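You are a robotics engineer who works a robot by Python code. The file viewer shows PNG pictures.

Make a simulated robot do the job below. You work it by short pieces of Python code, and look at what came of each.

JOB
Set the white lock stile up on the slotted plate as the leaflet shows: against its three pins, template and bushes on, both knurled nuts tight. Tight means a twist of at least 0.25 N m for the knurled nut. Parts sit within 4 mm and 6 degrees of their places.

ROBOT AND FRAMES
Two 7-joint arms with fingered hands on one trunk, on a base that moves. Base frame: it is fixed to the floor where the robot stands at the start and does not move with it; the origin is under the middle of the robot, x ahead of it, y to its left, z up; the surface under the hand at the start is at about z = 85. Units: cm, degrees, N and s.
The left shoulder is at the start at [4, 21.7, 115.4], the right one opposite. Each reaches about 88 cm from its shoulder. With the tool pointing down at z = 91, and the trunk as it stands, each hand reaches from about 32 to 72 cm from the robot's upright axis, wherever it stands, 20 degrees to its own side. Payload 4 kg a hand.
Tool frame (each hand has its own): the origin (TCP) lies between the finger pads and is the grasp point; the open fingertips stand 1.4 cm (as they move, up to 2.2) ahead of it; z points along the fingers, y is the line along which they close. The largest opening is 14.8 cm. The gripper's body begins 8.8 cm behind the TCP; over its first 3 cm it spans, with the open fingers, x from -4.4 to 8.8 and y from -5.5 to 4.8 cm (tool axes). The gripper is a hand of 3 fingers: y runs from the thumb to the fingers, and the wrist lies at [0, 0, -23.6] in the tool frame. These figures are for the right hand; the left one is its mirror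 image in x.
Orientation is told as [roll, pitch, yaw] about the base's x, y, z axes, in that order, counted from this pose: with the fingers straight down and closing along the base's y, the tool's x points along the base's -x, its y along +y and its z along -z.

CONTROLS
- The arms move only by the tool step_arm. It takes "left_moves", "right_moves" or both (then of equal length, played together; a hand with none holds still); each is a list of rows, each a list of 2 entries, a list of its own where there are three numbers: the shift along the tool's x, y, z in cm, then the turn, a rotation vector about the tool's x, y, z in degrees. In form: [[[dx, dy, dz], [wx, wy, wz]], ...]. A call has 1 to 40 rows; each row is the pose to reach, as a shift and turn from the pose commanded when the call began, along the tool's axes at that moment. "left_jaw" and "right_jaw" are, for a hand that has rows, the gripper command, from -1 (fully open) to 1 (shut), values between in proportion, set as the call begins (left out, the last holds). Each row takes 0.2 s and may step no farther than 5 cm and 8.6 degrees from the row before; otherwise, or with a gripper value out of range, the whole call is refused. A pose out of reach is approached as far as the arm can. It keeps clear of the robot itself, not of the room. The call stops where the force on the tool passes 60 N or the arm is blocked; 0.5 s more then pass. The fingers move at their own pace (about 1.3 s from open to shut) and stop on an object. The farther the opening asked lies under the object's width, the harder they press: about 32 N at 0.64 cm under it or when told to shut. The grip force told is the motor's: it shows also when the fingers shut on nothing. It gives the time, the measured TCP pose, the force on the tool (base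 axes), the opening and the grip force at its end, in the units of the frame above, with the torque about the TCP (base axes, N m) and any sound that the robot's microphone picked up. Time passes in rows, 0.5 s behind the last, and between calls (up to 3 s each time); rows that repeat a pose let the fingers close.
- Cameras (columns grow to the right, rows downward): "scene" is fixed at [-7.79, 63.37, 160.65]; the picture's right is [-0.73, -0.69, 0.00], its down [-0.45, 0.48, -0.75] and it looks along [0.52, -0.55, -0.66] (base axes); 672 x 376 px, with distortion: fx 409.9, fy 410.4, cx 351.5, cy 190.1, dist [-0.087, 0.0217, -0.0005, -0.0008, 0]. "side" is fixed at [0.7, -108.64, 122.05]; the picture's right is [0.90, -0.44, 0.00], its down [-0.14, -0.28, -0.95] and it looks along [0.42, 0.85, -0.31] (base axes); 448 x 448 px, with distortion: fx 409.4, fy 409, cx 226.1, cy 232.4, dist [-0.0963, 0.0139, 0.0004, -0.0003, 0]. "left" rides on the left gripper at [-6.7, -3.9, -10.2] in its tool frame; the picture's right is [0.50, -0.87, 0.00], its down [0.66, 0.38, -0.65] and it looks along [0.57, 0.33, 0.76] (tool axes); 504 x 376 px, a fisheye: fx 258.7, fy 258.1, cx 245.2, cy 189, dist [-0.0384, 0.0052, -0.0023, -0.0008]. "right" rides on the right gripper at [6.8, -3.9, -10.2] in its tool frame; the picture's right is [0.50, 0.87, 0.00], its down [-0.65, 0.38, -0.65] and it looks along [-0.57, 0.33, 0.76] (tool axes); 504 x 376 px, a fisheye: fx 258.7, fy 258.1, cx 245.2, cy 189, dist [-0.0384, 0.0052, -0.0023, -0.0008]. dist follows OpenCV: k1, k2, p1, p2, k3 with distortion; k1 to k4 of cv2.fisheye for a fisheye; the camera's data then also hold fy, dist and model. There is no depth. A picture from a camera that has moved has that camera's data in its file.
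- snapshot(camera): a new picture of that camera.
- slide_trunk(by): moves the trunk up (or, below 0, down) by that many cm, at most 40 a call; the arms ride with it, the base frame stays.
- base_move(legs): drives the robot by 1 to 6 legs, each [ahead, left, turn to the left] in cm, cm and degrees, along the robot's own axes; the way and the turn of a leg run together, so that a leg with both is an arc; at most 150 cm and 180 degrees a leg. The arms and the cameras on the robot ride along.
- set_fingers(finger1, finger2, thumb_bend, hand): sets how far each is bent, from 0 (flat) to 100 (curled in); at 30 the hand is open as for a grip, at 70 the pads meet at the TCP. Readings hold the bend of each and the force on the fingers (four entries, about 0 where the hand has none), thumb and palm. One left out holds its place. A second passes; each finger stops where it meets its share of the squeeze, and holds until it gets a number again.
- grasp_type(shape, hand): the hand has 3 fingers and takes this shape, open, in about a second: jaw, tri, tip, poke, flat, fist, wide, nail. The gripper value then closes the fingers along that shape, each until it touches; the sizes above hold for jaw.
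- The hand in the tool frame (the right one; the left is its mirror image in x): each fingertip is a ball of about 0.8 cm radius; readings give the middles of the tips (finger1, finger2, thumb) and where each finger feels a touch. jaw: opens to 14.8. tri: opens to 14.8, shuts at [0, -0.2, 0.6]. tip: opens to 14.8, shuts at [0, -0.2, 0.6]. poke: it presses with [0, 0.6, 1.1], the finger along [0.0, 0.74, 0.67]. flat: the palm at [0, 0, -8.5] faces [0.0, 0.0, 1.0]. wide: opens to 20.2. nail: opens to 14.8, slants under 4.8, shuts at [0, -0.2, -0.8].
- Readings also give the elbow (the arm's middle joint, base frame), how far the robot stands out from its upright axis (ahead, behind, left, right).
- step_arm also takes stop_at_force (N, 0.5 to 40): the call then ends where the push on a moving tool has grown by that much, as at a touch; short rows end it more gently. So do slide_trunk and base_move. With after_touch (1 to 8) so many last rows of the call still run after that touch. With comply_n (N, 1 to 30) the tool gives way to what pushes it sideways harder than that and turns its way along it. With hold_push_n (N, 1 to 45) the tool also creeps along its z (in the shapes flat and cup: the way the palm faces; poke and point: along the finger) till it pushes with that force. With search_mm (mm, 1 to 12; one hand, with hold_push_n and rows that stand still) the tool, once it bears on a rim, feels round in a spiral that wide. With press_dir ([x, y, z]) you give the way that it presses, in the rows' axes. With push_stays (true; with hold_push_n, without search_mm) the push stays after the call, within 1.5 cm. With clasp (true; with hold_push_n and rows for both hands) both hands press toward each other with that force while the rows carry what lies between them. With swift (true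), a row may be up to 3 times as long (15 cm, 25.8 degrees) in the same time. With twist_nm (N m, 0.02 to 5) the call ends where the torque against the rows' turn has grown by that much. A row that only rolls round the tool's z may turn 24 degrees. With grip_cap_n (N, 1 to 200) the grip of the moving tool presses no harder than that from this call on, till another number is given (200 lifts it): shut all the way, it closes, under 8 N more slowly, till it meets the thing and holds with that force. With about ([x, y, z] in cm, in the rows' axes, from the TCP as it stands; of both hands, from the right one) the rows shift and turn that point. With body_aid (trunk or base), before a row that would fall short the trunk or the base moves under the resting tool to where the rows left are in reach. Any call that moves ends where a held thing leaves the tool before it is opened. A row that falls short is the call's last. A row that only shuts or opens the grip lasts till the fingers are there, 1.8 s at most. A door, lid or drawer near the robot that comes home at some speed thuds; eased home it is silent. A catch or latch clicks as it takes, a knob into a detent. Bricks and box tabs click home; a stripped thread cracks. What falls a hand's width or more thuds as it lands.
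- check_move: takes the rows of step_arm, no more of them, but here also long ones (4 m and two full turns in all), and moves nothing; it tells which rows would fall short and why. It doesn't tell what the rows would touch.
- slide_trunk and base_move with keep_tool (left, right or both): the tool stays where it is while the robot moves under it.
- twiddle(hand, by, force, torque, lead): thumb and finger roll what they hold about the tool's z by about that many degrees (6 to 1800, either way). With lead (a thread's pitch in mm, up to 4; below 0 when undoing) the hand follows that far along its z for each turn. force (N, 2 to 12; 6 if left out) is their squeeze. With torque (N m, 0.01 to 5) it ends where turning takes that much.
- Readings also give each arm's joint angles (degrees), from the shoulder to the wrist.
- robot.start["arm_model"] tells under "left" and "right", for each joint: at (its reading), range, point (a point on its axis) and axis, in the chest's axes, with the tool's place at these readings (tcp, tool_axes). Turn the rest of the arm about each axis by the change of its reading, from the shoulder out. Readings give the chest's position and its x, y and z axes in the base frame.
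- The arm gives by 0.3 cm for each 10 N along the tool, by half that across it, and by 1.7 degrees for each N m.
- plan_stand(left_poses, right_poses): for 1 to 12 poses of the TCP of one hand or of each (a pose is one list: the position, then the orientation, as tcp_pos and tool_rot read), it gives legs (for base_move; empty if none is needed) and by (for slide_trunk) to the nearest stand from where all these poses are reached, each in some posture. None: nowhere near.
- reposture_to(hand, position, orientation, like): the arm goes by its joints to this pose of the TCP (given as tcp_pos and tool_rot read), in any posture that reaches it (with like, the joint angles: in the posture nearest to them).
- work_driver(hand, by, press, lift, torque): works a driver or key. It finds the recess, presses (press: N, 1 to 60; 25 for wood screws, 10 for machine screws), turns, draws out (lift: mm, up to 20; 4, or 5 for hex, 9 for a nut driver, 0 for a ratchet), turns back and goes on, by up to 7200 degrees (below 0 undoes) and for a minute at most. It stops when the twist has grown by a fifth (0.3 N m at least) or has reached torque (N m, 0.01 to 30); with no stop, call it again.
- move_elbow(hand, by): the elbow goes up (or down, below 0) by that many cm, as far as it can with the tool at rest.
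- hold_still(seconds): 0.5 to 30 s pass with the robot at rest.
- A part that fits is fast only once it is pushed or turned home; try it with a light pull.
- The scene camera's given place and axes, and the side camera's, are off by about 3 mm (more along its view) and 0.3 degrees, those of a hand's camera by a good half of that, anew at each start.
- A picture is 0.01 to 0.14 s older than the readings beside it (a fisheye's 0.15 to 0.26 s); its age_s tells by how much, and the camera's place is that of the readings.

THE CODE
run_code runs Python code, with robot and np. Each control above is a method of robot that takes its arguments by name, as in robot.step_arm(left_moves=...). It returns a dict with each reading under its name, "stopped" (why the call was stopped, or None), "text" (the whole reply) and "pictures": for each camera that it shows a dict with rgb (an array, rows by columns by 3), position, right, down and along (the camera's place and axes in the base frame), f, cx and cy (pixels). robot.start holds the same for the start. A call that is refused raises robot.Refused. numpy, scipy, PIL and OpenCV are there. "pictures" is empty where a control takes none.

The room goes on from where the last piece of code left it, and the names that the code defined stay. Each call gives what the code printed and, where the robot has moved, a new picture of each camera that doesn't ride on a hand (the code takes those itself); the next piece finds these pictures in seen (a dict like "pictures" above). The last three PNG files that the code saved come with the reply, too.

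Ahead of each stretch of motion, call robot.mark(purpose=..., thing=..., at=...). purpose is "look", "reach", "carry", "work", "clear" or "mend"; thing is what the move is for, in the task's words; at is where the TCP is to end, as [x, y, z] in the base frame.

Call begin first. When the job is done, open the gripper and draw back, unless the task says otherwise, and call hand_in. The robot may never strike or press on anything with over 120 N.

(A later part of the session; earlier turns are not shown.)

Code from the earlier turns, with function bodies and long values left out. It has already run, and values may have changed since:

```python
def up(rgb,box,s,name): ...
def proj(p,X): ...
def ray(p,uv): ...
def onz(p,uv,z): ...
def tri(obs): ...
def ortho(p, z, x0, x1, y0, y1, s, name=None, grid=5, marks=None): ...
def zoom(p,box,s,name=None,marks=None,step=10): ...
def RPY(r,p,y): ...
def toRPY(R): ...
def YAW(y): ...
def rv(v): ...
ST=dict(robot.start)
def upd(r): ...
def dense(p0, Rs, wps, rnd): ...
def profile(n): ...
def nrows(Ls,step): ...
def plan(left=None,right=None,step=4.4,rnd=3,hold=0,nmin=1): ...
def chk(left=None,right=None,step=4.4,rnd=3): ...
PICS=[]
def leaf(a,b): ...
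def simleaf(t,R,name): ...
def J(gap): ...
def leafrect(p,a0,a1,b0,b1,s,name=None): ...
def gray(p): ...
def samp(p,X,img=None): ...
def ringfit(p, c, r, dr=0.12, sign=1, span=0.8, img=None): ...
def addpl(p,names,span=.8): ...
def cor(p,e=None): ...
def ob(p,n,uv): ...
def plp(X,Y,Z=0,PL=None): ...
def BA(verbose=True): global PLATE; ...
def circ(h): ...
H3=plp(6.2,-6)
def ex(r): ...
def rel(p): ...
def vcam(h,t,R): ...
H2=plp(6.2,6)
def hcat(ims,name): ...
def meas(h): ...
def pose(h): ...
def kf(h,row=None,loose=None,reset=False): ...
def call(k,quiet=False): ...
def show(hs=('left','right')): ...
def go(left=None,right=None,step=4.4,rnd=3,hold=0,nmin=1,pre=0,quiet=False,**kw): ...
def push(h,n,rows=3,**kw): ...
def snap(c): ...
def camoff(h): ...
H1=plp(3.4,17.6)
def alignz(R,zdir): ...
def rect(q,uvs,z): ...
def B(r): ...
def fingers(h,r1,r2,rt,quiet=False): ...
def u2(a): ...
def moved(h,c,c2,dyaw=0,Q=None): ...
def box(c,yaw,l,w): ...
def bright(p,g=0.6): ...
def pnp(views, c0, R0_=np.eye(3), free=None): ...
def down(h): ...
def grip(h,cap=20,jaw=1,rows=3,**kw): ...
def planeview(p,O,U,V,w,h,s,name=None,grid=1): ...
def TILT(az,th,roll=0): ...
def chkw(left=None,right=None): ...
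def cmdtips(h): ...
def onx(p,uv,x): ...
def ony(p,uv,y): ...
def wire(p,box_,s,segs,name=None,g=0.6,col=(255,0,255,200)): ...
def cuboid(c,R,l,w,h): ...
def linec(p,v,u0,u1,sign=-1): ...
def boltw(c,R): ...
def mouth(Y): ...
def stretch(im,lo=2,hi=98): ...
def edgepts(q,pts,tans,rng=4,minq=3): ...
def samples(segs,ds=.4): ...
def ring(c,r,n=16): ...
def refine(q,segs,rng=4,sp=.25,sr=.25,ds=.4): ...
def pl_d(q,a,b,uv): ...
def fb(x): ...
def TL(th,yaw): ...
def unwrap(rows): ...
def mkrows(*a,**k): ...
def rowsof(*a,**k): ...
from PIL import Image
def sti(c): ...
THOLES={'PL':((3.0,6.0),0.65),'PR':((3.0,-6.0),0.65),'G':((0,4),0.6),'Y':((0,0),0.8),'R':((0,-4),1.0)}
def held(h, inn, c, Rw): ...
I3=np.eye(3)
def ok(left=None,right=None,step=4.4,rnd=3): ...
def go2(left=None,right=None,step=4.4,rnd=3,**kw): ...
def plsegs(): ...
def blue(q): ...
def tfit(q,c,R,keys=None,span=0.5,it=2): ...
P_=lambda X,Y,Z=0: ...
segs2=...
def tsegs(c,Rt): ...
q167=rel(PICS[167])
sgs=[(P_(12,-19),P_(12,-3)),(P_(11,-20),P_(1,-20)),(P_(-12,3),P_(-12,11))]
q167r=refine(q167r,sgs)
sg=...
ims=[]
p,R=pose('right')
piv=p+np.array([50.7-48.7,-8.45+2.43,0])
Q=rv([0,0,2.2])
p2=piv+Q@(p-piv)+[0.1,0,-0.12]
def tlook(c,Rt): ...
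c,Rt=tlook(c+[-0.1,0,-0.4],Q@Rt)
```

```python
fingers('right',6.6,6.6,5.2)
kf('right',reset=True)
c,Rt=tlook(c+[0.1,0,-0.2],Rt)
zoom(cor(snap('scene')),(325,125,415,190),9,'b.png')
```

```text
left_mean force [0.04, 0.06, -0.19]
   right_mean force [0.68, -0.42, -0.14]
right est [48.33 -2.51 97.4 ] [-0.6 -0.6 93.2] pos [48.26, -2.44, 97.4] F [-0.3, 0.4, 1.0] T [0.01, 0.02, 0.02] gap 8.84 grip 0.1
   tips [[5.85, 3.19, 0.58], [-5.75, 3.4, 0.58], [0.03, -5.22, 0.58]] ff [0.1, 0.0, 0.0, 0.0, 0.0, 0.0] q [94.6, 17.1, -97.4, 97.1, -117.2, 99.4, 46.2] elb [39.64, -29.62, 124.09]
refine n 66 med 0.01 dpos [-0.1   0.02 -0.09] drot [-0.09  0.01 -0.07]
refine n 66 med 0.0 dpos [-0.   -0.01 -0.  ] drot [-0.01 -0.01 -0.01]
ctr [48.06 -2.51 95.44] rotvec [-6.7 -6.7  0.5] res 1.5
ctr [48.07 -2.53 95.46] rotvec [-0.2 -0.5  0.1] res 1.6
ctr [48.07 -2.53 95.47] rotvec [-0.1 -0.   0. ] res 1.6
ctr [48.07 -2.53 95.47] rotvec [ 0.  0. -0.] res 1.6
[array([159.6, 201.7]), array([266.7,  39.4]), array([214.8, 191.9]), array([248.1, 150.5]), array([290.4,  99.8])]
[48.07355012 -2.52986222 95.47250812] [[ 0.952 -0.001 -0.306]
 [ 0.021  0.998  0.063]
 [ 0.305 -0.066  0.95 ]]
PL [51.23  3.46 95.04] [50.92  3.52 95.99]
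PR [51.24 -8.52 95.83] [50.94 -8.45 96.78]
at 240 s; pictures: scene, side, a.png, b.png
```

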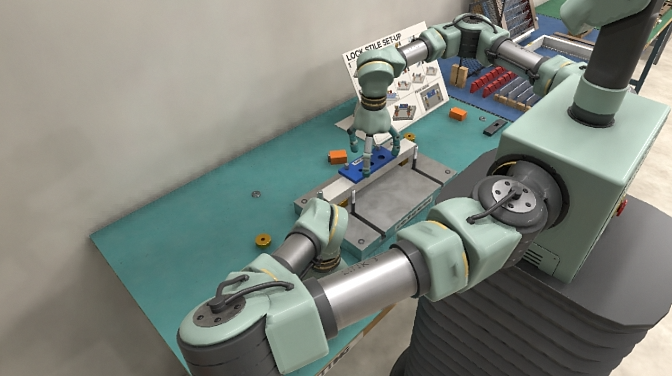

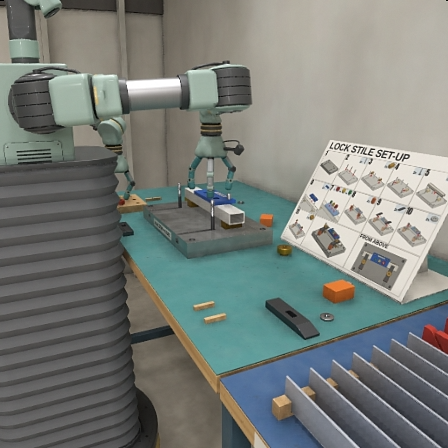

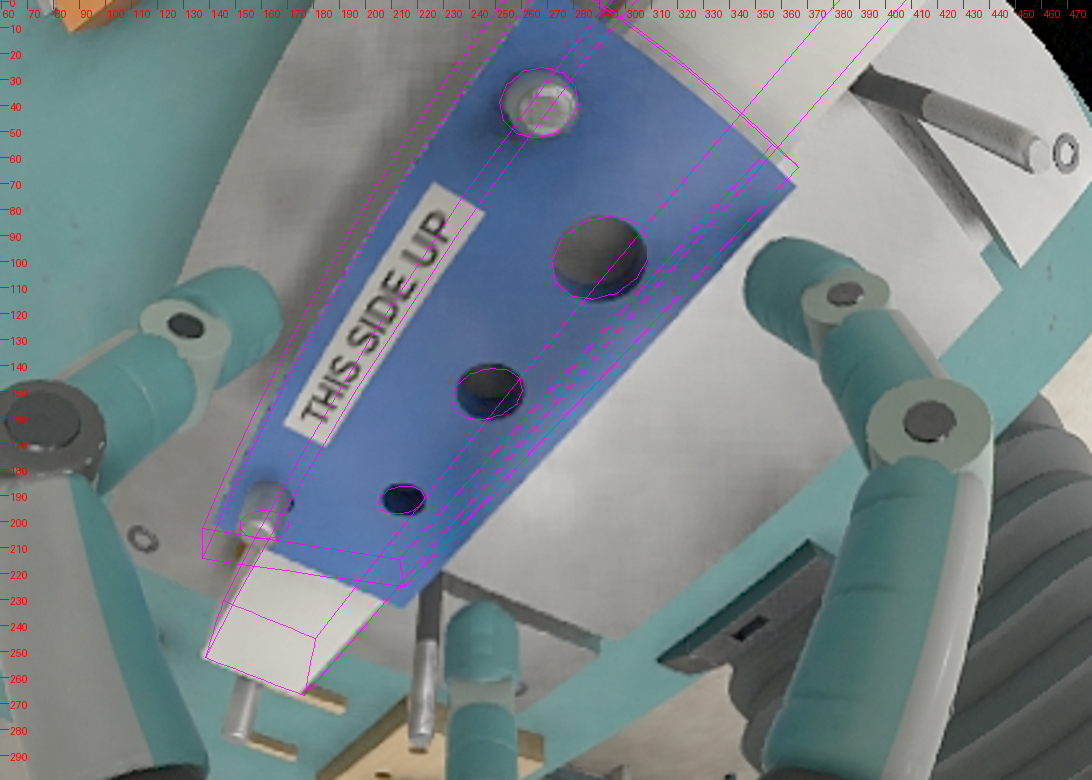

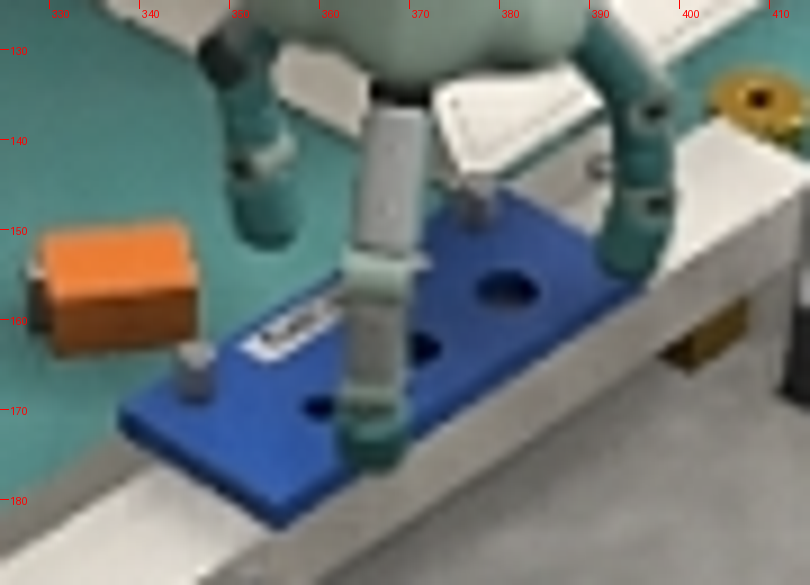

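```python
rr=PICS[-2] if PICS[-2]['cam']=='right' else [x for x in PICS if x['cam']=='right'][-1]
q=rel(rr); q2=refine(q,segs2); q2=refine(q2,segs2)
for k_ in ('G','Y','R'):
    (X,Y),r0=THOLES[k_]; f=ringfit(q2,np.array([47.9,-2.46+Y,94.85]),r0,sign=1,span=0.5,img=blue(q2)); print(k_,f[0].round(2),f[1].round(1))
c=np.array([47.93,-2.46,94.85])
sg=tsegs(c,I3)+cuboid(np.array([48.13,-2.46,90.85]),np.eye(3),4.4,34,3)
for H in (H1,H2,H3): sg+=ring(np.array([H[0],H[1],96.3]),0.48)
wire(q2,(220,0,440,130),5,sg,'a.png')
wire(q2,(115,160,255,300),7,sg,'b.png')
d=snap('side'); wire(cor(d),(175,175,260,235),12,sg,'c.png')
```

```text
refine n 66 med 0.01 dpos [-0.1   0.02 -0.09] drot [-0.09  0.01 -0.07]
refine n 66 med 0.0 dpos [-0.   -0.01 -0.  ] drot [-0.01 -0.01 -0.01]
G [47.89  1.72 94.85] [214.9 191.9]
Y [47.83 -2.29 94.85] [248.2 150.5]
R [47.77 -6.3  94.85] [290.4  99.3]
at 240 s; pictures: a.png, b.png, c.png
```

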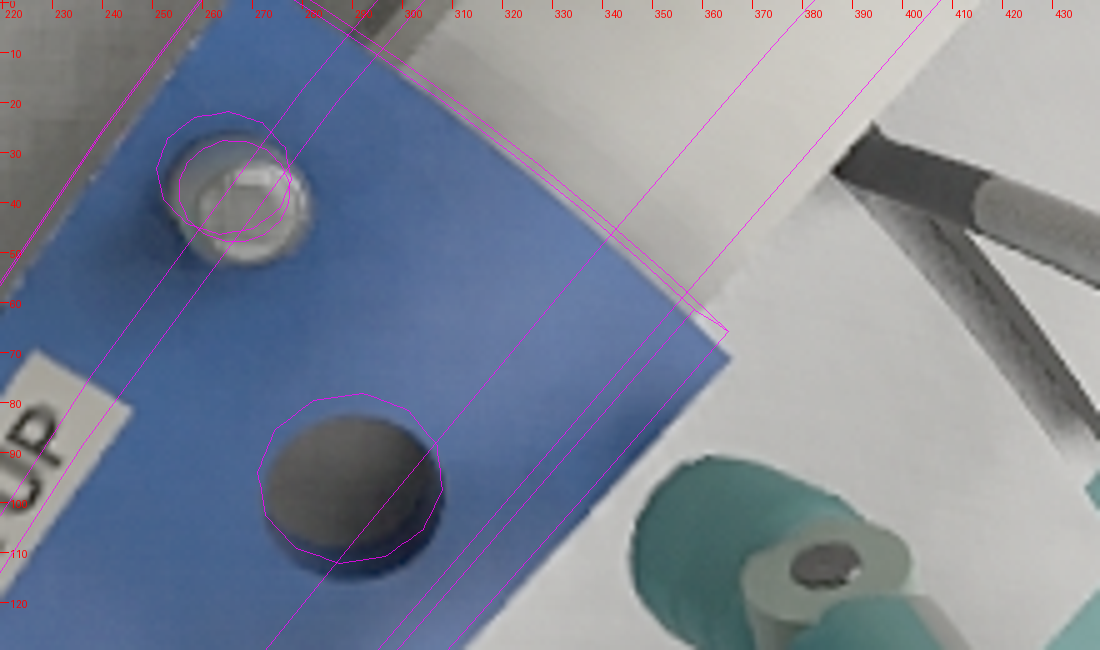

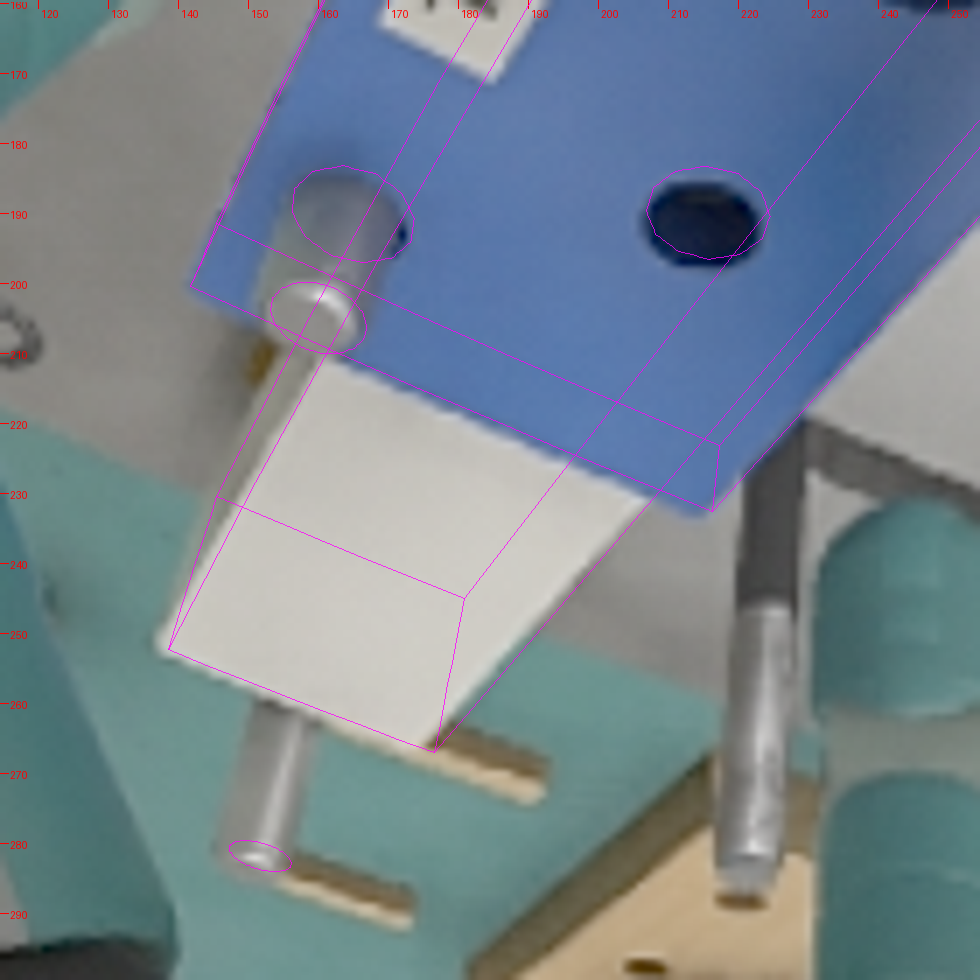

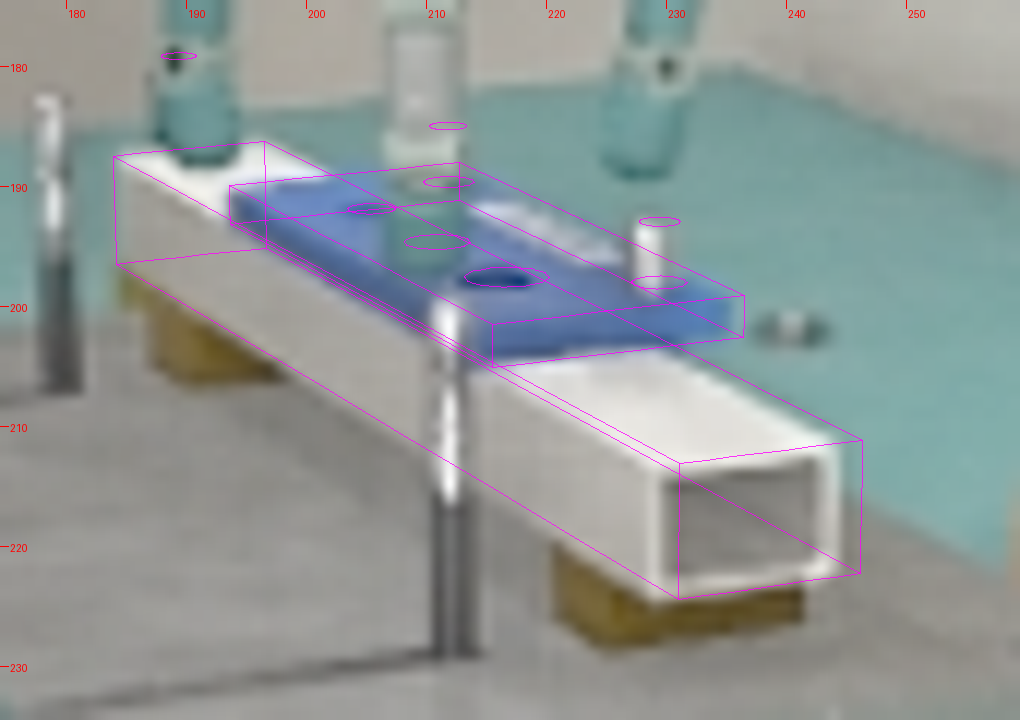

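```python
robot.mark(purpose='mend',thing='white lock stile',at=[48.7,-2.46,93.75])
pl,Rl=pose('left')
Rp=[([47.5,-2.46,96.4],TL(9,91)),([47.3,-2.46,94.6],TL(15,90)),([47.6,-2.46,93.75],TL(15,90))]
r=go2(right=Rp,left=[(pl,Rl)],step=0.9,rnd=0.5,right_jaw=J(13),left_jaw=1,grip_cap_n=12,hold=1)
r=go(right=[([49.1,-2.46,93.75],TL(15,90))],step=0.15,stop_at_force=4)
rr=snap('right'); q=rel(rr); q2=refine(q,segs2); q2=refine(q2,segs2)
sg=tsegs(c,I3)+cuboid(np.array([48.13,-2.46,90.85]),np.eye(3),4.4,34,3)
wire(q2,(0,0,504,376),2.2,sg,'a.png')
d=snap('side'); wire(cor(d),(175,175,260,235),12,sg,'c.png')
l=snap('left'); Image.fromarray(l['rgb']).resize((756,564),Image.LANCZOS).save('l.png')
```

```text
left_touch [[-0.92, 0.65, 0.58], [1.06, 0.55, 0.5], [-0.08, -1.11, 0.57]]
left est [27.82 33.4  89.04] [ 0.1  0.1 90. ] pos [27.84, 33.44, 89.03] F [0.1, 1.0, 0.8] T [0.01, -0.03, 0.04] gap 1.86 grip 7.9
   tips [[-1.53, 0.88, 0.57], [1.48, 0.86, 0.45], [0.06, -1.7, 0.59]] ff [8.5, 6.7, 0.1, 0.0, 8.7, 0.1] q [98.4, 76.8, -122.9, 142.8, -134.9, 87.8, 42.6] elb [14.96, 56.71, 121.45]
right est [47.59 -2.54 93.72] [-15.1  -0.1  90.1] pos [47.59, -2.59, 93.7] F [0.2, 0.4, 0.5] T [0.0, 0.02, 0.04] gap 12.71 grip 0.0
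   tips [[6.29, 3.56, 0.62], [-6.29, 3.54, 0.62], [0.1, -7.3, 0.55]] ff [0.0, 0.0, 0.0, 0.1, 0.0, 0.0] q [91.9, 18.1, -101.9, 111.5, -137.0, 95.7, 67.4] elb [39.62, -30.17, 122.13]
   left_touch [[-0.99, 0.66, 0.66], [0.92, 0.75, 0.56], [0.02, -1.05, 0.61]]
   right_touch [[6.31, 3.11, 0.76], [-6.33, 3.09, 0.76], None]
right est [49.08 -2.41 93.71] [-15.  -0.  90.] pos [49.04, -2.33, 93.65] F [-3.1, -1.4, -0.2] T [-0.04, 0.06, -0.01] gap 12.99 grip 0.1
   tips [[6.39, 3.59, 0.54], [-6.31, 3.64, 0.59], [0.1, -7.3, 0.55]] ff [1.7, 1.1, 0.0, 0.0, 0.2, 0.0] q [91.8, 17.6, -101.7, 108.0, -135.9, 94.8, 64.9] elb [39.7, -30.0, 121.95]
refine n 58 med 0.01 dpos [-0.09  0.04 -0.13] drot [-0.2   0.03 -0.04]
refine n 59 med 0.01 dpos [ 0.01 -0.01 -0.01] drot [-0.04  0.01 -0.  ]
at 247 s; pictures: scene, side, a.png, c.png, l.png
```

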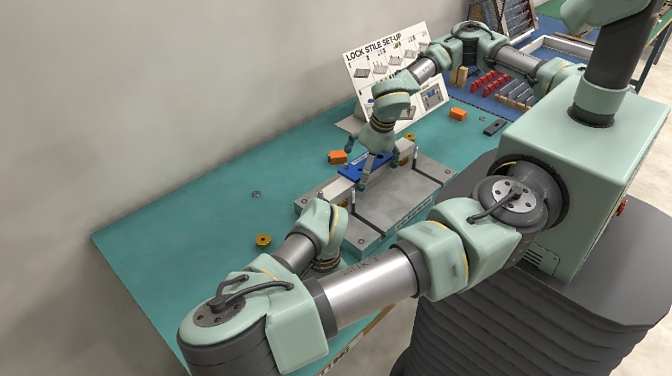

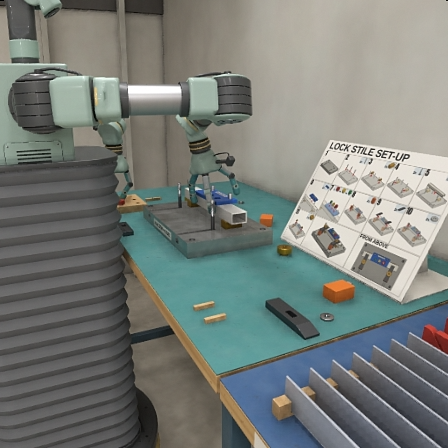

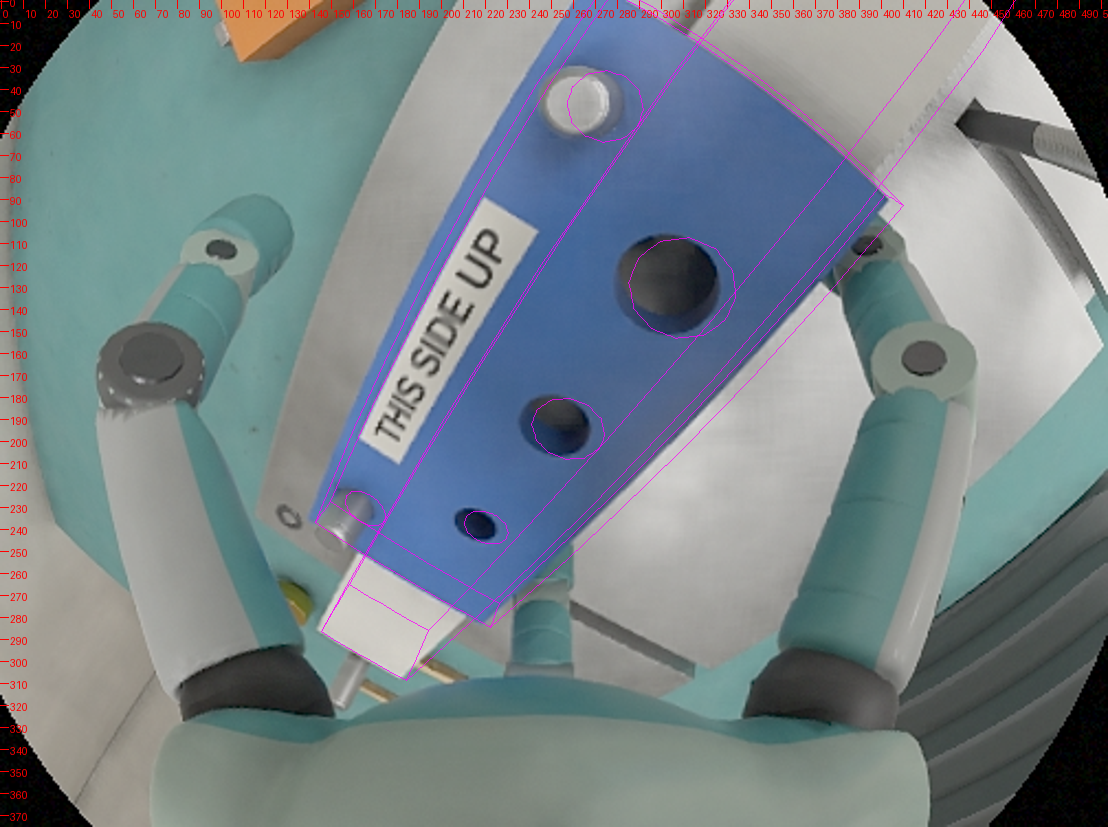

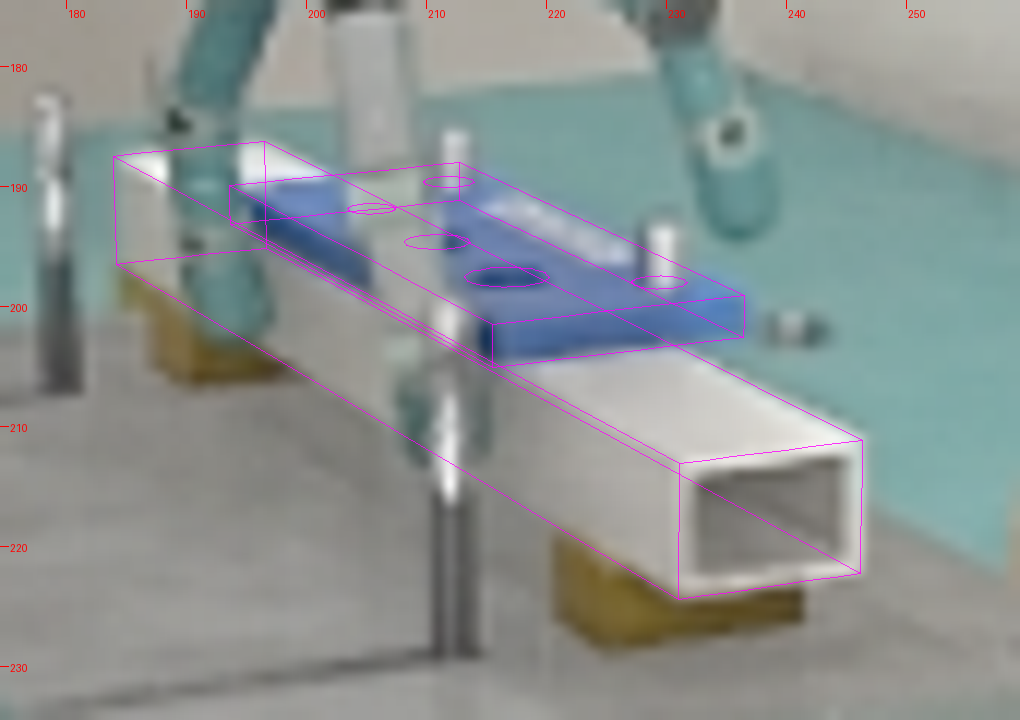

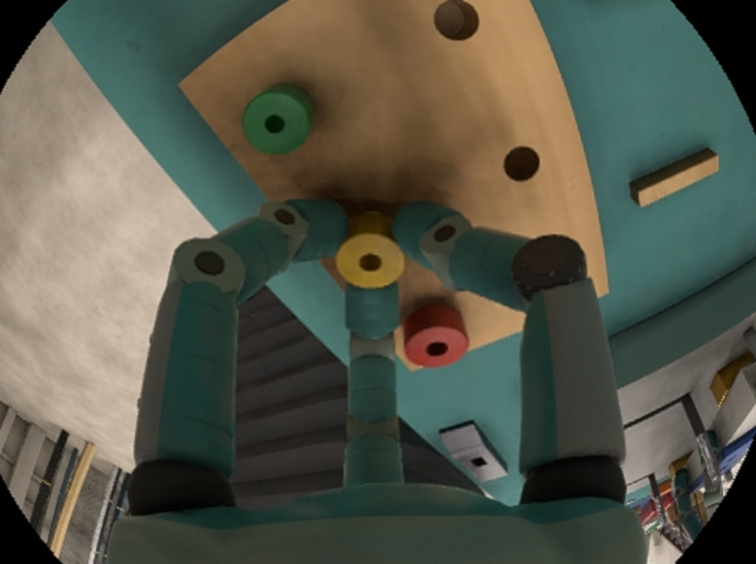

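```python
s=snap('scene'); d=snap('side')
a=zoom(cor(d),(315,270,365,310),16)
b=zoom(cor(s),(440,100,480,130),20)
hcat([a,b],'a.png')
for i,x in enumerate(PICS):
    if x['cam'] in('right','left'):
        out=[]
        for nm,P in (('B2',(52,-54,86.3)),('B1',(64.5,-6,86.3))):
            uv=np.array(proj(x,np.array(P,float))).ravel()
            v=np.array(P)-x['position']
            if 15<uv[0]<489 and 15<uv[1]<361 and v@x['along']>0.45*np.linalg.norm(v):
                px=x['rgb'][int(uv[1]),int(uv[0])].astype(int)
                if px[0]>px[2]+40: out.append((nm,uv.round(0),round(np.linalg.norm(v))))
        if out: print(i,x['cam'],x['position'].round(0),out)
```

```text
3 right [ 28. -33. 125.] [('B2', array([78., 94.]), 50), ('B1', array([267., 228.]), 60)]
31 right [ 35. -34. 109.] [('B2', array([19., 67.]), 35), ('B1', array([268., 276.]), 47)]
73 right [ 22. -63.  97.] [('B2', array([ 57., 270.]), 33)]
74 right [ 41. -17. 102.] [('B1', array([231., 267.]), 30)]
140 left [ 74.  25. 102.] [('B1', array([276., 313.]), 36)]
150 left [ 46.   4. 111.] [('B1', array([380.,  42.]), 32)]
153 left [ 48.   4. 104.] [('B1', array([436.,  60.]), 26)]
156 left [ 49.   5. 104.] [('B1', array([433.,  68.]), 26)]
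160 left [ 32.  40. 104.] [('B2', array([435., 313.]), 98)]
168 left [ 32.  40. 103.] [('B2', array([435., 317.]), 98)]
172 left [32. 40. 99.] [('B2', array([439., 325.]), 97)]
187 left [32. 40. 99.] [('B2', array([439., 325.]), 97)]
at 247 s; pictures: a.png
```

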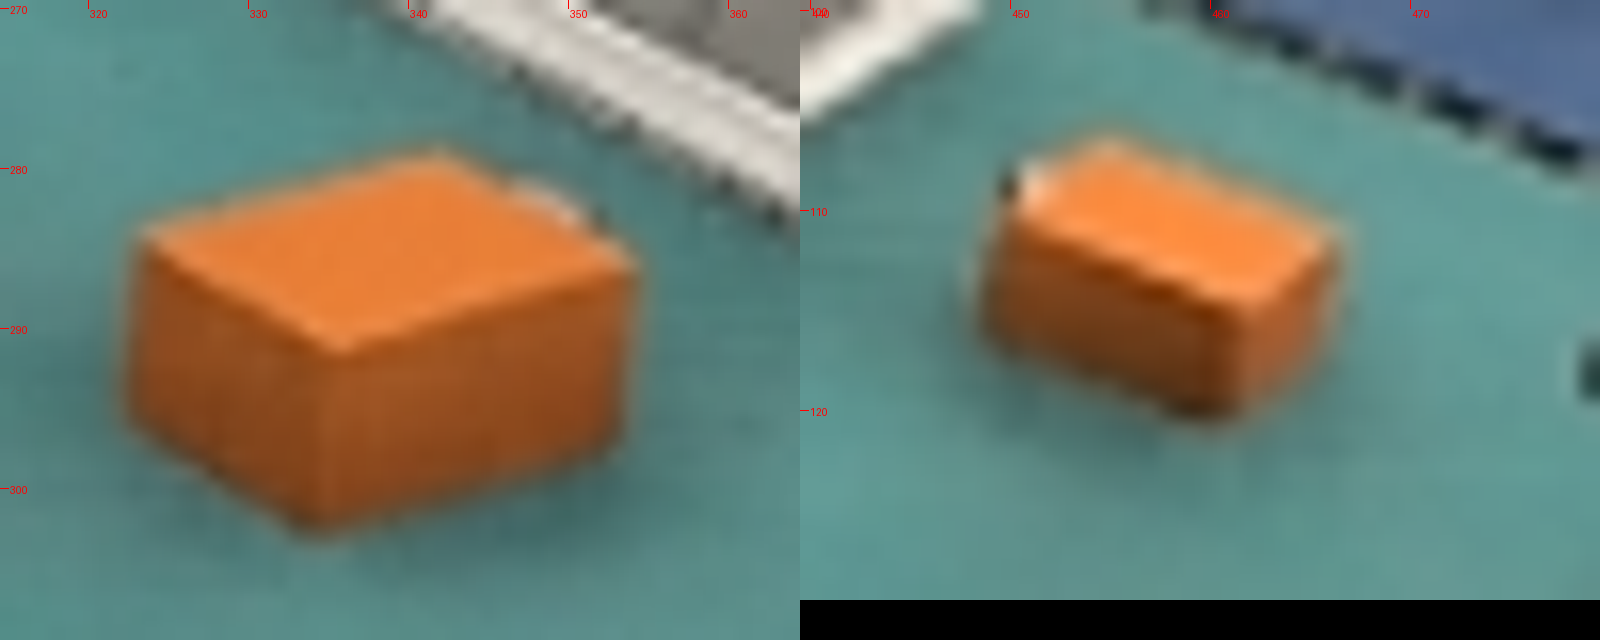

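```python
qd=cor(d); qs=cor(s)
for uv in [(322.9,284.2),(341.5,278.5),(354.4,286),(335.5,291.7)]: print(onz(qd,uv,87.55).round(2))
print([onz(qd,uv,84.95).round(2) for uv in [(322.3,296),(334.2,303.3),(353.4,297.3)]])
print([onz(qs,uv,87.55).round(2) for uv in [(449.3,110.3),(454.8,106.3),(466.6,111),(461.6,115.3)]])
o1=ortho(rel(PICS[156]),87.55,59,70,-11.5,-0.5,55,None,grid=1)
o2=ortho(rel(PICS[150]),87.55,59,70,-11.5,-0.5,55,None,grid=1)
hcat([o1,o2],'a.png')
o1=ortho(rel(PICS[31]),87.55,46,58,-60,-48,50,None,grid=1)
o2=ortho(rel(PICS[3]),87.55,46,58,-60,-48,50,None,grid=1)
hcat([o1,o2],'b.png')
print(TILT(0,45,0).round(2),TILT(0,45,90).round(2),TL(45,90).round(2),sep='\n')
```

```text
[ 49.31 -52.43  87.55]
[ 54.37 -52.    87.55]
[ 54.3  -55.81  87.55]
[ 49.38 -56.07  87.55]
[array([ 49.45, -52.4 ,  84.95]), array([ 49.58, -55.83,  84.95]), array([ 54.6 , -55.6 ,  84.95])]
[array([ 54.14, -51.58,  87.55]), array([ 54.28, -55.37,  87.55]), array([ 49.48, -55.5 ,  87.55]), array([ 49.18, -51.71,  87.55])]
[[-0.71  0.    0.71]
 [ 0.    1.    0.  ]
 [-0.71  0.   -0.71]]
[[-0.   -0.71  0.71]
 [-1.    0.    0.  ]
 [-0.   -0.71 -0.71]]
[[-0.   -0.71  0.71]
 [-1.    0.    0.  ]
 [-0.   -0.71 -0.71]]
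at 247 s; pictures: a.png, b.png
```

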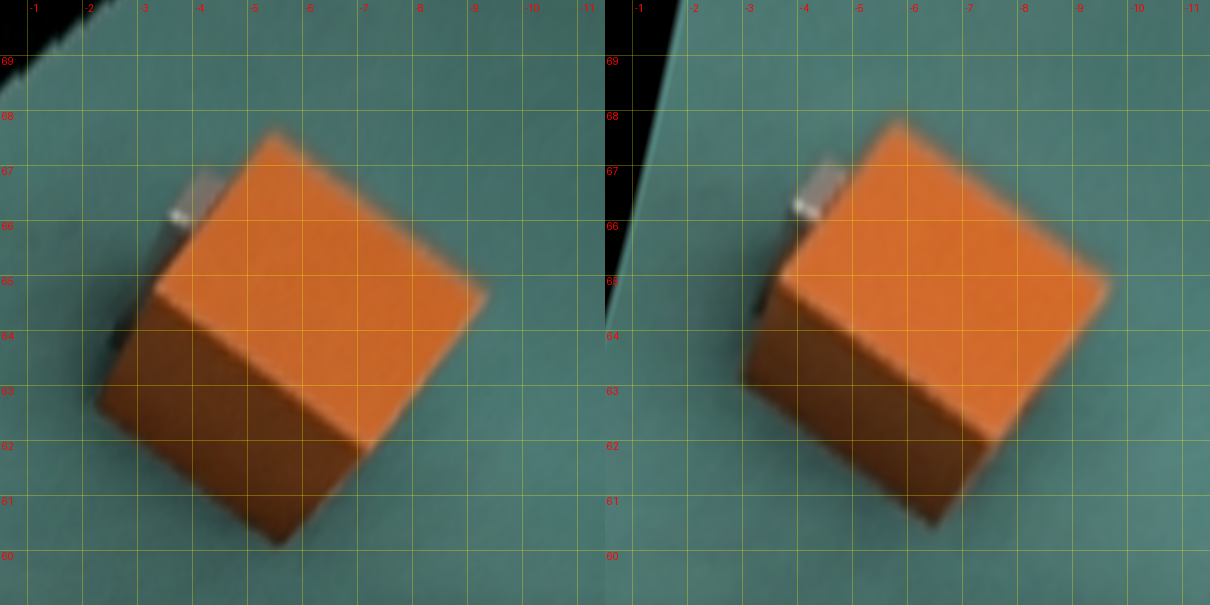

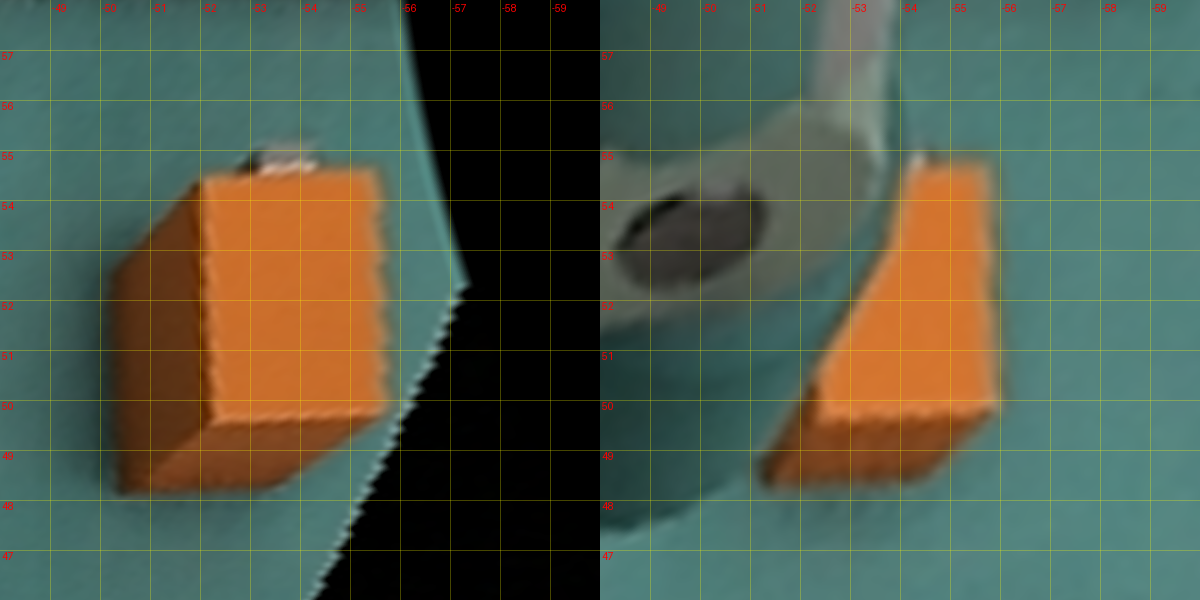

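```python
CP=np.array([0,1.3,0.6])
def hp(cpt,R): return (np.array(cpt,float)-R@CP,R)
B2c=np.array([52.0,-53.95,86.3]); B1c=np.array([64.75,-6.5,86.3])
def t3(a): return np.array([np.cos(np.radians(a)),np.sin(np.radians(a)),0])
for th in (45,55):
  for b in (0,6,10):
    pk=hp(B2c-1.0*t3(3.3)+[b,0,0.1],TILT(3.3,th,90))
    pl_=hp([37.73+b,-14.96,92.4],TILT(0,90-th,270))
    mid=hp([44+b,-35,100],TILT(0,40,180))
    print('B2',th,b, chkw(right=[([46,-3,101],TL(15,90)),pk,(pk[0]+[0,0,8],pk[1]),mid,(pl_[0]+[0,0,4],pl_[1]),pl_]) is None)
```

```text
right hand would fall short: row 5, 6 (row 5: joint 4 at its end (1 is at the shoulder); short by 20.2 cm and 88.0 degrees; the last pose is in reach with the trunk moved by 10.0 cm; with body_aid the robot looks for a place from which the rows are in reach)
B2 45 0 False
right hand would fall short: row 5, 6 (row 5: joint 5 at its end (1 is at the shoulder); short by 15.0 cm and 66.0 degrees; the last pose is in reach with the trunk moved by 5.0 cm; with body_aid the robot looks for a place from which the rows are in reach)
B2 45 6 False
right hand would fall short: row 5, 6 (row 5: joint 3, 5 at its end (1 is at the shoulder); short by 12.0 cm and 53.0 degrees; another posture of the arm reaches the last pose; with body_aid the robot looks for a place from which the rows are in reach)
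B2 45 10 False
right hand would fall short: row 5, 6 (row 5: joint 4 at its end (1 is at the shoulder); short by 19.9 cm and 87.0 degrees; the last pose is in reach with the trunk moved by 10.0 cm; with body_aid the robot looks for a place from which the rows are in reach)
B2 55 0 False
right hand would fall short: row 5, 6 (row 5: joint 3, 4, 5 at its end (1 is at the shoulder); short by 4.4 cm and 20.0 degrees; another posture of the arm reaches the last pose; with body_aid the robot looks for a place from which the rows are in reach)
B2 55 6 False
right hand would fall short: row 6 (row 6: joint 3, 5 at its end (1 is at the shoulder); short by 1.2 cm and 1.0 degrees; another posture of the arm reaches the last pose; with body_aid the robot looks for a place from which the rows are in reach)
B2 55 10 False
at 247 s; pictures: scene, side
```

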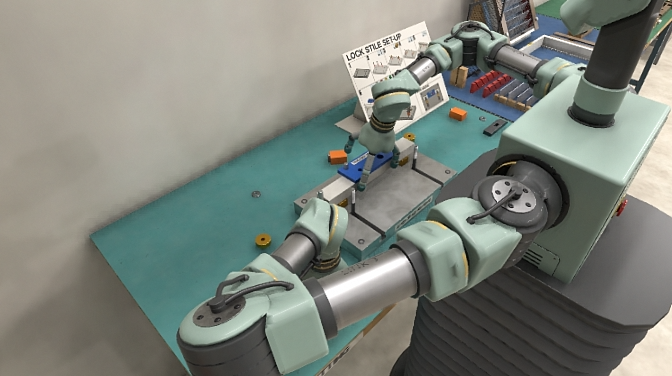

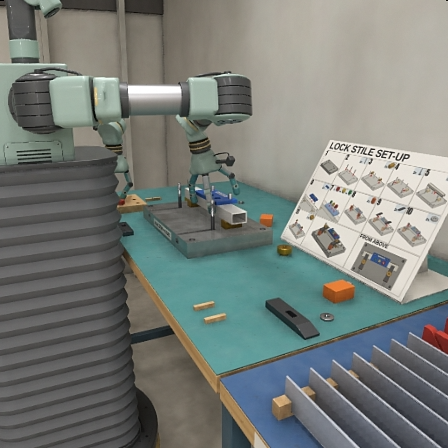

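```python
AM=robot.start['arm_model']
print(AM.keys())
for k,v in AM['right'].items(): print(k,v)
print(ST['chest position'],ST['chest axes'],ST['stands out'])
```

```text
dict_keys(['left', 'right'])
at [116.63, 58.71, -74.65, 118.53, -121.82, 153.37, 94.5]
range [[-66.0, 170.0], [-23.0, 147.0], [-147.0, 147.0], [2.0, 144.0], [-164.0, 164.0], [-164.0, 164.0], [-172.0, 172.0]]
point [[3.53, -14.5, 0.11], [3.53, -21.51, 0.12], [8.61, -30.87, 2.71], [22.3, -51.21, 10.56], [27.25, -45.2, 15.8], [33.28, -29.17, 23.77], [33.32, -29.18, 18.27]]
axis [[0.0, -1.0, 0.0012], [0.4519, -0.0011, -0.8921], [0.4632, -0.8543, 0.2357], [-0.6376, -0.1366, 0.7581], [0.3195, 0.8486, 0.4216], [-0.0648, 0.8628, -0.5013], [0.0067, -0.0008, -1.0]]
slides [False, False, False, False, False, False, False]
tcp [33.44, -29.19, 0.2]
tool_axes [[-1.0, -0.0002, -0.0067], [-0.0002, 1.0, -0.0008], [0.0067, -0.0008, -1.0]]
[0.48, 0.18, 121.4] [[1.0, -0.0001, -0.0038], [0.0, 1.0, -0.0016], [0.0038, 0.0016, 1.0]] [57.2, 27.6, 63.8, 35.7]
at 247 s; pictures: none, as the robot has not moved
```

```python
from scipy.optimize import least_squares
from scipy.spatial.transform import Rotation as Ro
def FK(h,qd,chest=None,CA=None,allp=False):
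    m=AM[h]; T=np.eye(4); pts=[]
    for i in range(7):
        a=np.array(m['axis'][i],float); a/=np.linalg.norm(a); o=np.array(m['point'][i],float)
        Ri=Ro.from_rotvec(a*np.radians(qd[i]-m['at'][i])).as_matrix(); Ti=np.eye(4); Ti[:3,:3]=Ri; Ti[:3,3]=o-Ri@o
        pts.append((T@np.r_[o,1])[:3]); T=T@Ti
    p_=(T@np.r_[m['tcp'],1])[:3]; R_=T[:3,:3]@np.array(m['tool_axes']).T
    ch=np.array(ST['chest position'] if chest is None else chest,float); CA=np.eye(3) if CA is None else CA
    if allp: return ch+CA@p_,CA@R_,[ch+CA@x for x in pts]
    return ch+CA@p_,CA@R_
for h in ('left','right'):
    p_,R_=FK(h,ST[h+'_joint angles']); print(h,p_.round(2),pose(h)[0].round(2),np.degrees(Ro.from_matrix(R_@pose(h)[1].T).magnitude()).round(2),AM[h]['range'])
def IK(h,p_,R_,q0,chest=None,CA=None,w=0.003):
    rg=np.array(AM[h]['range'],float); q0=np.clip(np.array(q0,float),rg[:,0]+0.5,rg[:,1]-0.5)
    def f(q):
        a,b=FK(h,q,chest,CA); return np.r_[a-p_,20*Ro.from_matrix(b@R_.T).as_rotvec(),w*(q-q0)]
    s_=least_squares(f,q0,bounds=(rg[:,0],rg[:,1]),max_nfev=60)
    return s_.x,np.linalg.norm(s_.fun[:6])
q0=ST['right_joint angles']
for y in (-14.96,10.04):
  for th in (45,35):
    for b,zs in ((10,121),(10,115),(10,109),(14,115),(14,109)):
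        ch=[0.45-b,0.1,zs]; P=hp([37.73,y,92.4],TILT(0,th,270))
        q_,e=IK('right',P[0],P[1],[92,40,-100,135,-140,100,-100],ch)
        print(y,th,b,zs,q_.round(0),round(e,2),FK('right',q_,ch,allp=True)[2][3].round(0))
```

```text
left [27.62 33.52 89.25] [27.82 33.4  89.04] 0.64 [[-66.0, 170.0], [-23.0, 147.0], [-147.0, 147.0], [2.0, 144.0], [-164.0, 164.0], [-164.0, 164.0], [-172.0, 172.0]]
right [48.85 -2.28 94.  ] [49.08 -2.41 93.71] 0.49 [[-66.0, 170.0], [-23.0, 147.0], [-147.0, 147.0], [2.0, 144.0], [-164.0, 164.0], [-164.0, 164.0], [-172.0, 172.0]]
-14.96 45 10 121 [ 115.   13. -147.  134. -164.   77.  -60.] 3.32 [ 28. -28. 134.]
-14.96 45 10 115 [ 122.   19. -143.  140. -164.   79.  -65.] 1.72 [ 25. -31. 132.]
-14.96 45 10 109 [ 114.   34. -121.  144. -164.   98.  -91.] 0.28 [ 23. -40. 121.]
-14.96 45 14 115 [ 120.   22. -143.  134. -164.   75.  -69.] 0.99 [ 21. -33. 130.]
-14.96 45 14 109 [ 108.   38. -113.  137. -164.   97. -102.] 0.0 [ 20. -41. 117.]
-14.96 35 10 121 [ 111.   24. -141.  135. -164.   76.  -72.] 0.35 [ 27. -34. 131.]
-14.96 35 10 115 [  98.   39. -109.  138. -162.  101. -106.] 0.0 [ 24. -42. 119.]
-14.96 35 10 109 [ 106.   40. -104.  138. -151.  102. -110.] 0.0 [ 23. -42. 117.]
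-14.96 35 14 115 [  97.   39. -108.  130. -158.   95. -110.] 0.0 [ 20. -42. 118.]
-14.96 35 14 109 [ 104.   39. -103.  130. -149.   97. -115.] 0.0 [ 19. -42. 116.]
10.04 45 10 121 [  97.  -12. -121.  110. -164.  103.  -78.] 0.0 [ 29. -11. 124.]
10.04 45 10 115 [  99.   -8. -111.  113. -164.  111.  -89.] 0.0 [ 29. -14. 120.]
10.04 45 10 109 [ 106.   -6. -105.  114. -157.  112.  -92.] 0.0 [ 29. -14. 119.]
10.04 45 14 115 [  98.   -5. -110.  107. -164.  106.  -94.] 0.0 [ 26. -15. 119.]
10.04 45 14 109 [ 105.   -4. -105.  108. -157.  107.  -97.] 0.0 [ 25. -16. 118.]
10.04 35 10 121 [  91.   -5. -110.  107. -160.  105.  -94.] 0.0 [ 30. -15. 121.]
10.04 35 10 115 [  98.   -4. -105.  109. -153.  106.  -96.] 0.0 [ 30. -16. 120.]
10.04 35 10 109 [ 105.   -3. -100.  109. -146.  107. -100.] 0.0 [ 29. -16. 118.]
10.04 35 14 115 [  97.   -3. -105.  102. -152.  102. -101.] 0.0 [ 26. -17. 119.]
10.04 35 14 109 [ 104.   -2. -100.  102. -145.  103. -105.] 0.0 [ 25. -17. 117.]
at 247 s; pictures: none, as the robot has not moved
```

```python
CY=np.array([0,-2.2,0.6])
def hy(cpt,R): return (np.array(cpt,float)-R@CY,R)
for y in (-14.96,10.04):
  for th in (47,):
    for b,zs in ((12,115),(12,109),(12,104),(15,115),(15,109),(15,104),(18,115),(18,109)):
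        ch=[0.45-b,0.1,zs]; P=hy([37.73,y,92.4],TILT(0,th,0))
        q_,e=IK('right',P[0],P[1],[108,38,-113,137,-160,97,150],ch)
        print(y,th,b,zs,q_.round(0),round(e,2),FK('right',q_,ch,allp=True)[2][3].round(0))
for b,zs in ((0,121.4),(12,109),(15,109)):
    ch=[0.45-b,0.1,zs]
    P=hy(B1c-1.0*t3(53.5)+[0,0,0.5],TILT(53.5,43,180)); q_,e=IK('right',P[0],P[1],[92,17,-101,100,-135,95,-60],ch); print('B1',b,zs,q_.round(0),round(e,2),FK('right',q_,ch,allp=True)[2][3].round(0))
    P=hy(B2c-1.0*t3(3.3)+[0,0,0.5],TILT(3.3,43,180)); q_,e=IK('right',P[0],P[1],[92,50,-101,100,-135,95,-60],ch); print('B2',b,zs,q_.round(0),round(e,2),FK('right',q_,ch,allp=True)[2][3].round(0))
```

```text
-14.96 47 12 115 [ 104.   32. -117.  134. -164.   95.  172.] 2.28 [ 24. -39. 122.]
-14.96 47 12 109 [ 110.   33. -114.  138. -164.  100.  172.] 0.35 [ 23. -39. 119.]
-14.96 47 12 104 [ 111.   35. -104.  138. -159.  106.  163.] 0.0 [ 22. -40. 115.]
-14.96 47 15 115 [ 104.   32. -118.  129. -164.   91.  172.] 1.65 [ 21. -38. 122.]
-14.96 47 15 109 [ 108.   33. -113.  133. -164.   97.  169.] 0.0 [ 20. -39. 118.]
-14.96 47 15 104 [ 110.   35. -104.  132. -158.  101.  160.] 0.0 [ 19. -40. 114.]
-14.96 47 18 115 [ 104.   31. -119.  124. -164.   86.  172.] 1.02 [ 18. -38. 122.]
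-14.96 47 18 109 [ 103.   35. -107.  127. -164.   96.  161.] 0.0 [ 17. -40. 115.]
10.04 47 12 115 [  97.   -9. -108.  104. -164.  111.  172.] 0.78 [ 27. -13. 119.]
10.04 47 12 109 [ 103.   -8. -103.  107. -161.  113.  170.] 0.0 [ 27. -14. 117.]
10.04 47 12 104 [ 109.   -7.  -99.  106. -155.  113.  167.] 0.0 [ 26. -14. 115.]
10.04 47 15 115 [  97.   -8. -109.  100. -164.  106.  172.] 0.18 [ 25. -14. 119.]
10.04 47 15 109 [ 102.   -6. -103.  102. -161.  109.  167.] 0.0 [ 24. -14. 116.]
10.04 47 15 104 [ 108.   -6.  -99.  101. -155.  110.  164.] 0.0 [ 23. -15. 115.]
10.04 47 18 115 [  95.   -7. -108.   95. -164.  102.  169.] 0.0 [ 22. -14. 118.]
10.04 47 18 109 [ 101.   -6. -103.   96. -160.  105.  164.] 0.0 [ 22. -15. 115.]
B1 0 121.4 [  66.   32.  -80.   75. -109.   47. -119.] 0.01 [ 34. -38. 109.]
B2 0 121.4 [  75.   83. -107.   90. -108.   19.  -81.] 0.01 [ 11. -57. 119.]
B1 12 109 [  82.    9.  -66.   23. -102.   71. -160.] 0.04 [ 28. -25. 105.]
B2 12 109 [  80.   70.  -84.   72. -103.   49. -106.] 0.01 [  7. -55. 107.]
B1 15 109 [  84.    4.  -69.   11.  -95.   67. -166.] 1.88 [ 26. -21. 106.]
B2 15 109 [  78.   65.  -79.   63. -103.   52. -111.] 0.01 [  7. -53. 106.]
at 247 s; pictures: none, as the robot has not moved
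```

```python
robot.mark(purpose='carry',thing='yellow bush',at=[48.0,-2.4,96.55])
p,R=pose('right'); pl,Rl=pose('left')
Rp=[(p+[-1.3,0,0.3],R),(p+[-1.5,0,5],R),(p+[-1.5,-1.5,8.5],TL(15,95))]
Lp=[(pl+[0,0,2.2],Rl),(pl+[0.3,-0.3,5.5],Rl)]
r=go2(left=Lp,right=Rp,step=1.6,rnd=0.8)
l=snap('left'); d=snap('side')
zoom(l,(190,110,300,220),8,'a.png')
zoom(cor(d),(105,175,150,215),16,'b.png')
```

```text
left_touch [[-1.06, 0.75, 0.6], [1.0, 0.79, 0.56], [-0.13, -1.03, 0.53]]
left est [28.13 33.1  94.59] [ 0.2  0.1 90. ] pos [28.17, 33.11, 94.68] F [-0.3, -0.1, -0.5] T [0.0, -0.01, -0.01] gap 1.92 grip 8.4
   tips [[-1.53, 1.03, 0.59], [1.56, 0.99, 0.57], [-0.05, -1.55, 0.48]] ff [10.1, 7.4, 0.1, 0.0, 7.6, 0.1] q [106.4, 78.0, -117.0, 144.6, -126.7, 97.2, 36.9] elb [14.13, 57.13, 123.01]
right est [ 47.62  -3.91 102.16] [-15.    1.3  94.9] pos [47.67, -3.92, 102.08] F [0.4, -0.7, -0.1] T [-0.01, 0.02, -0.01] gap 12.82 grip 0.0
   tips [[6.31, 3.62, 0.51], [-6.33, 3.6, 0.54], [0.1, -7.3, 0.55]] ff [0.0, 0.0, 0.1, 0.1, 0.1, 0.1] q [101.5, 20.6, -97.8, 112.9, -127.5, 99.8, 57.1] elb [38.8, -31.78, 128.4]
at 249 s; pictures: scene, side, a.png, b.png
```

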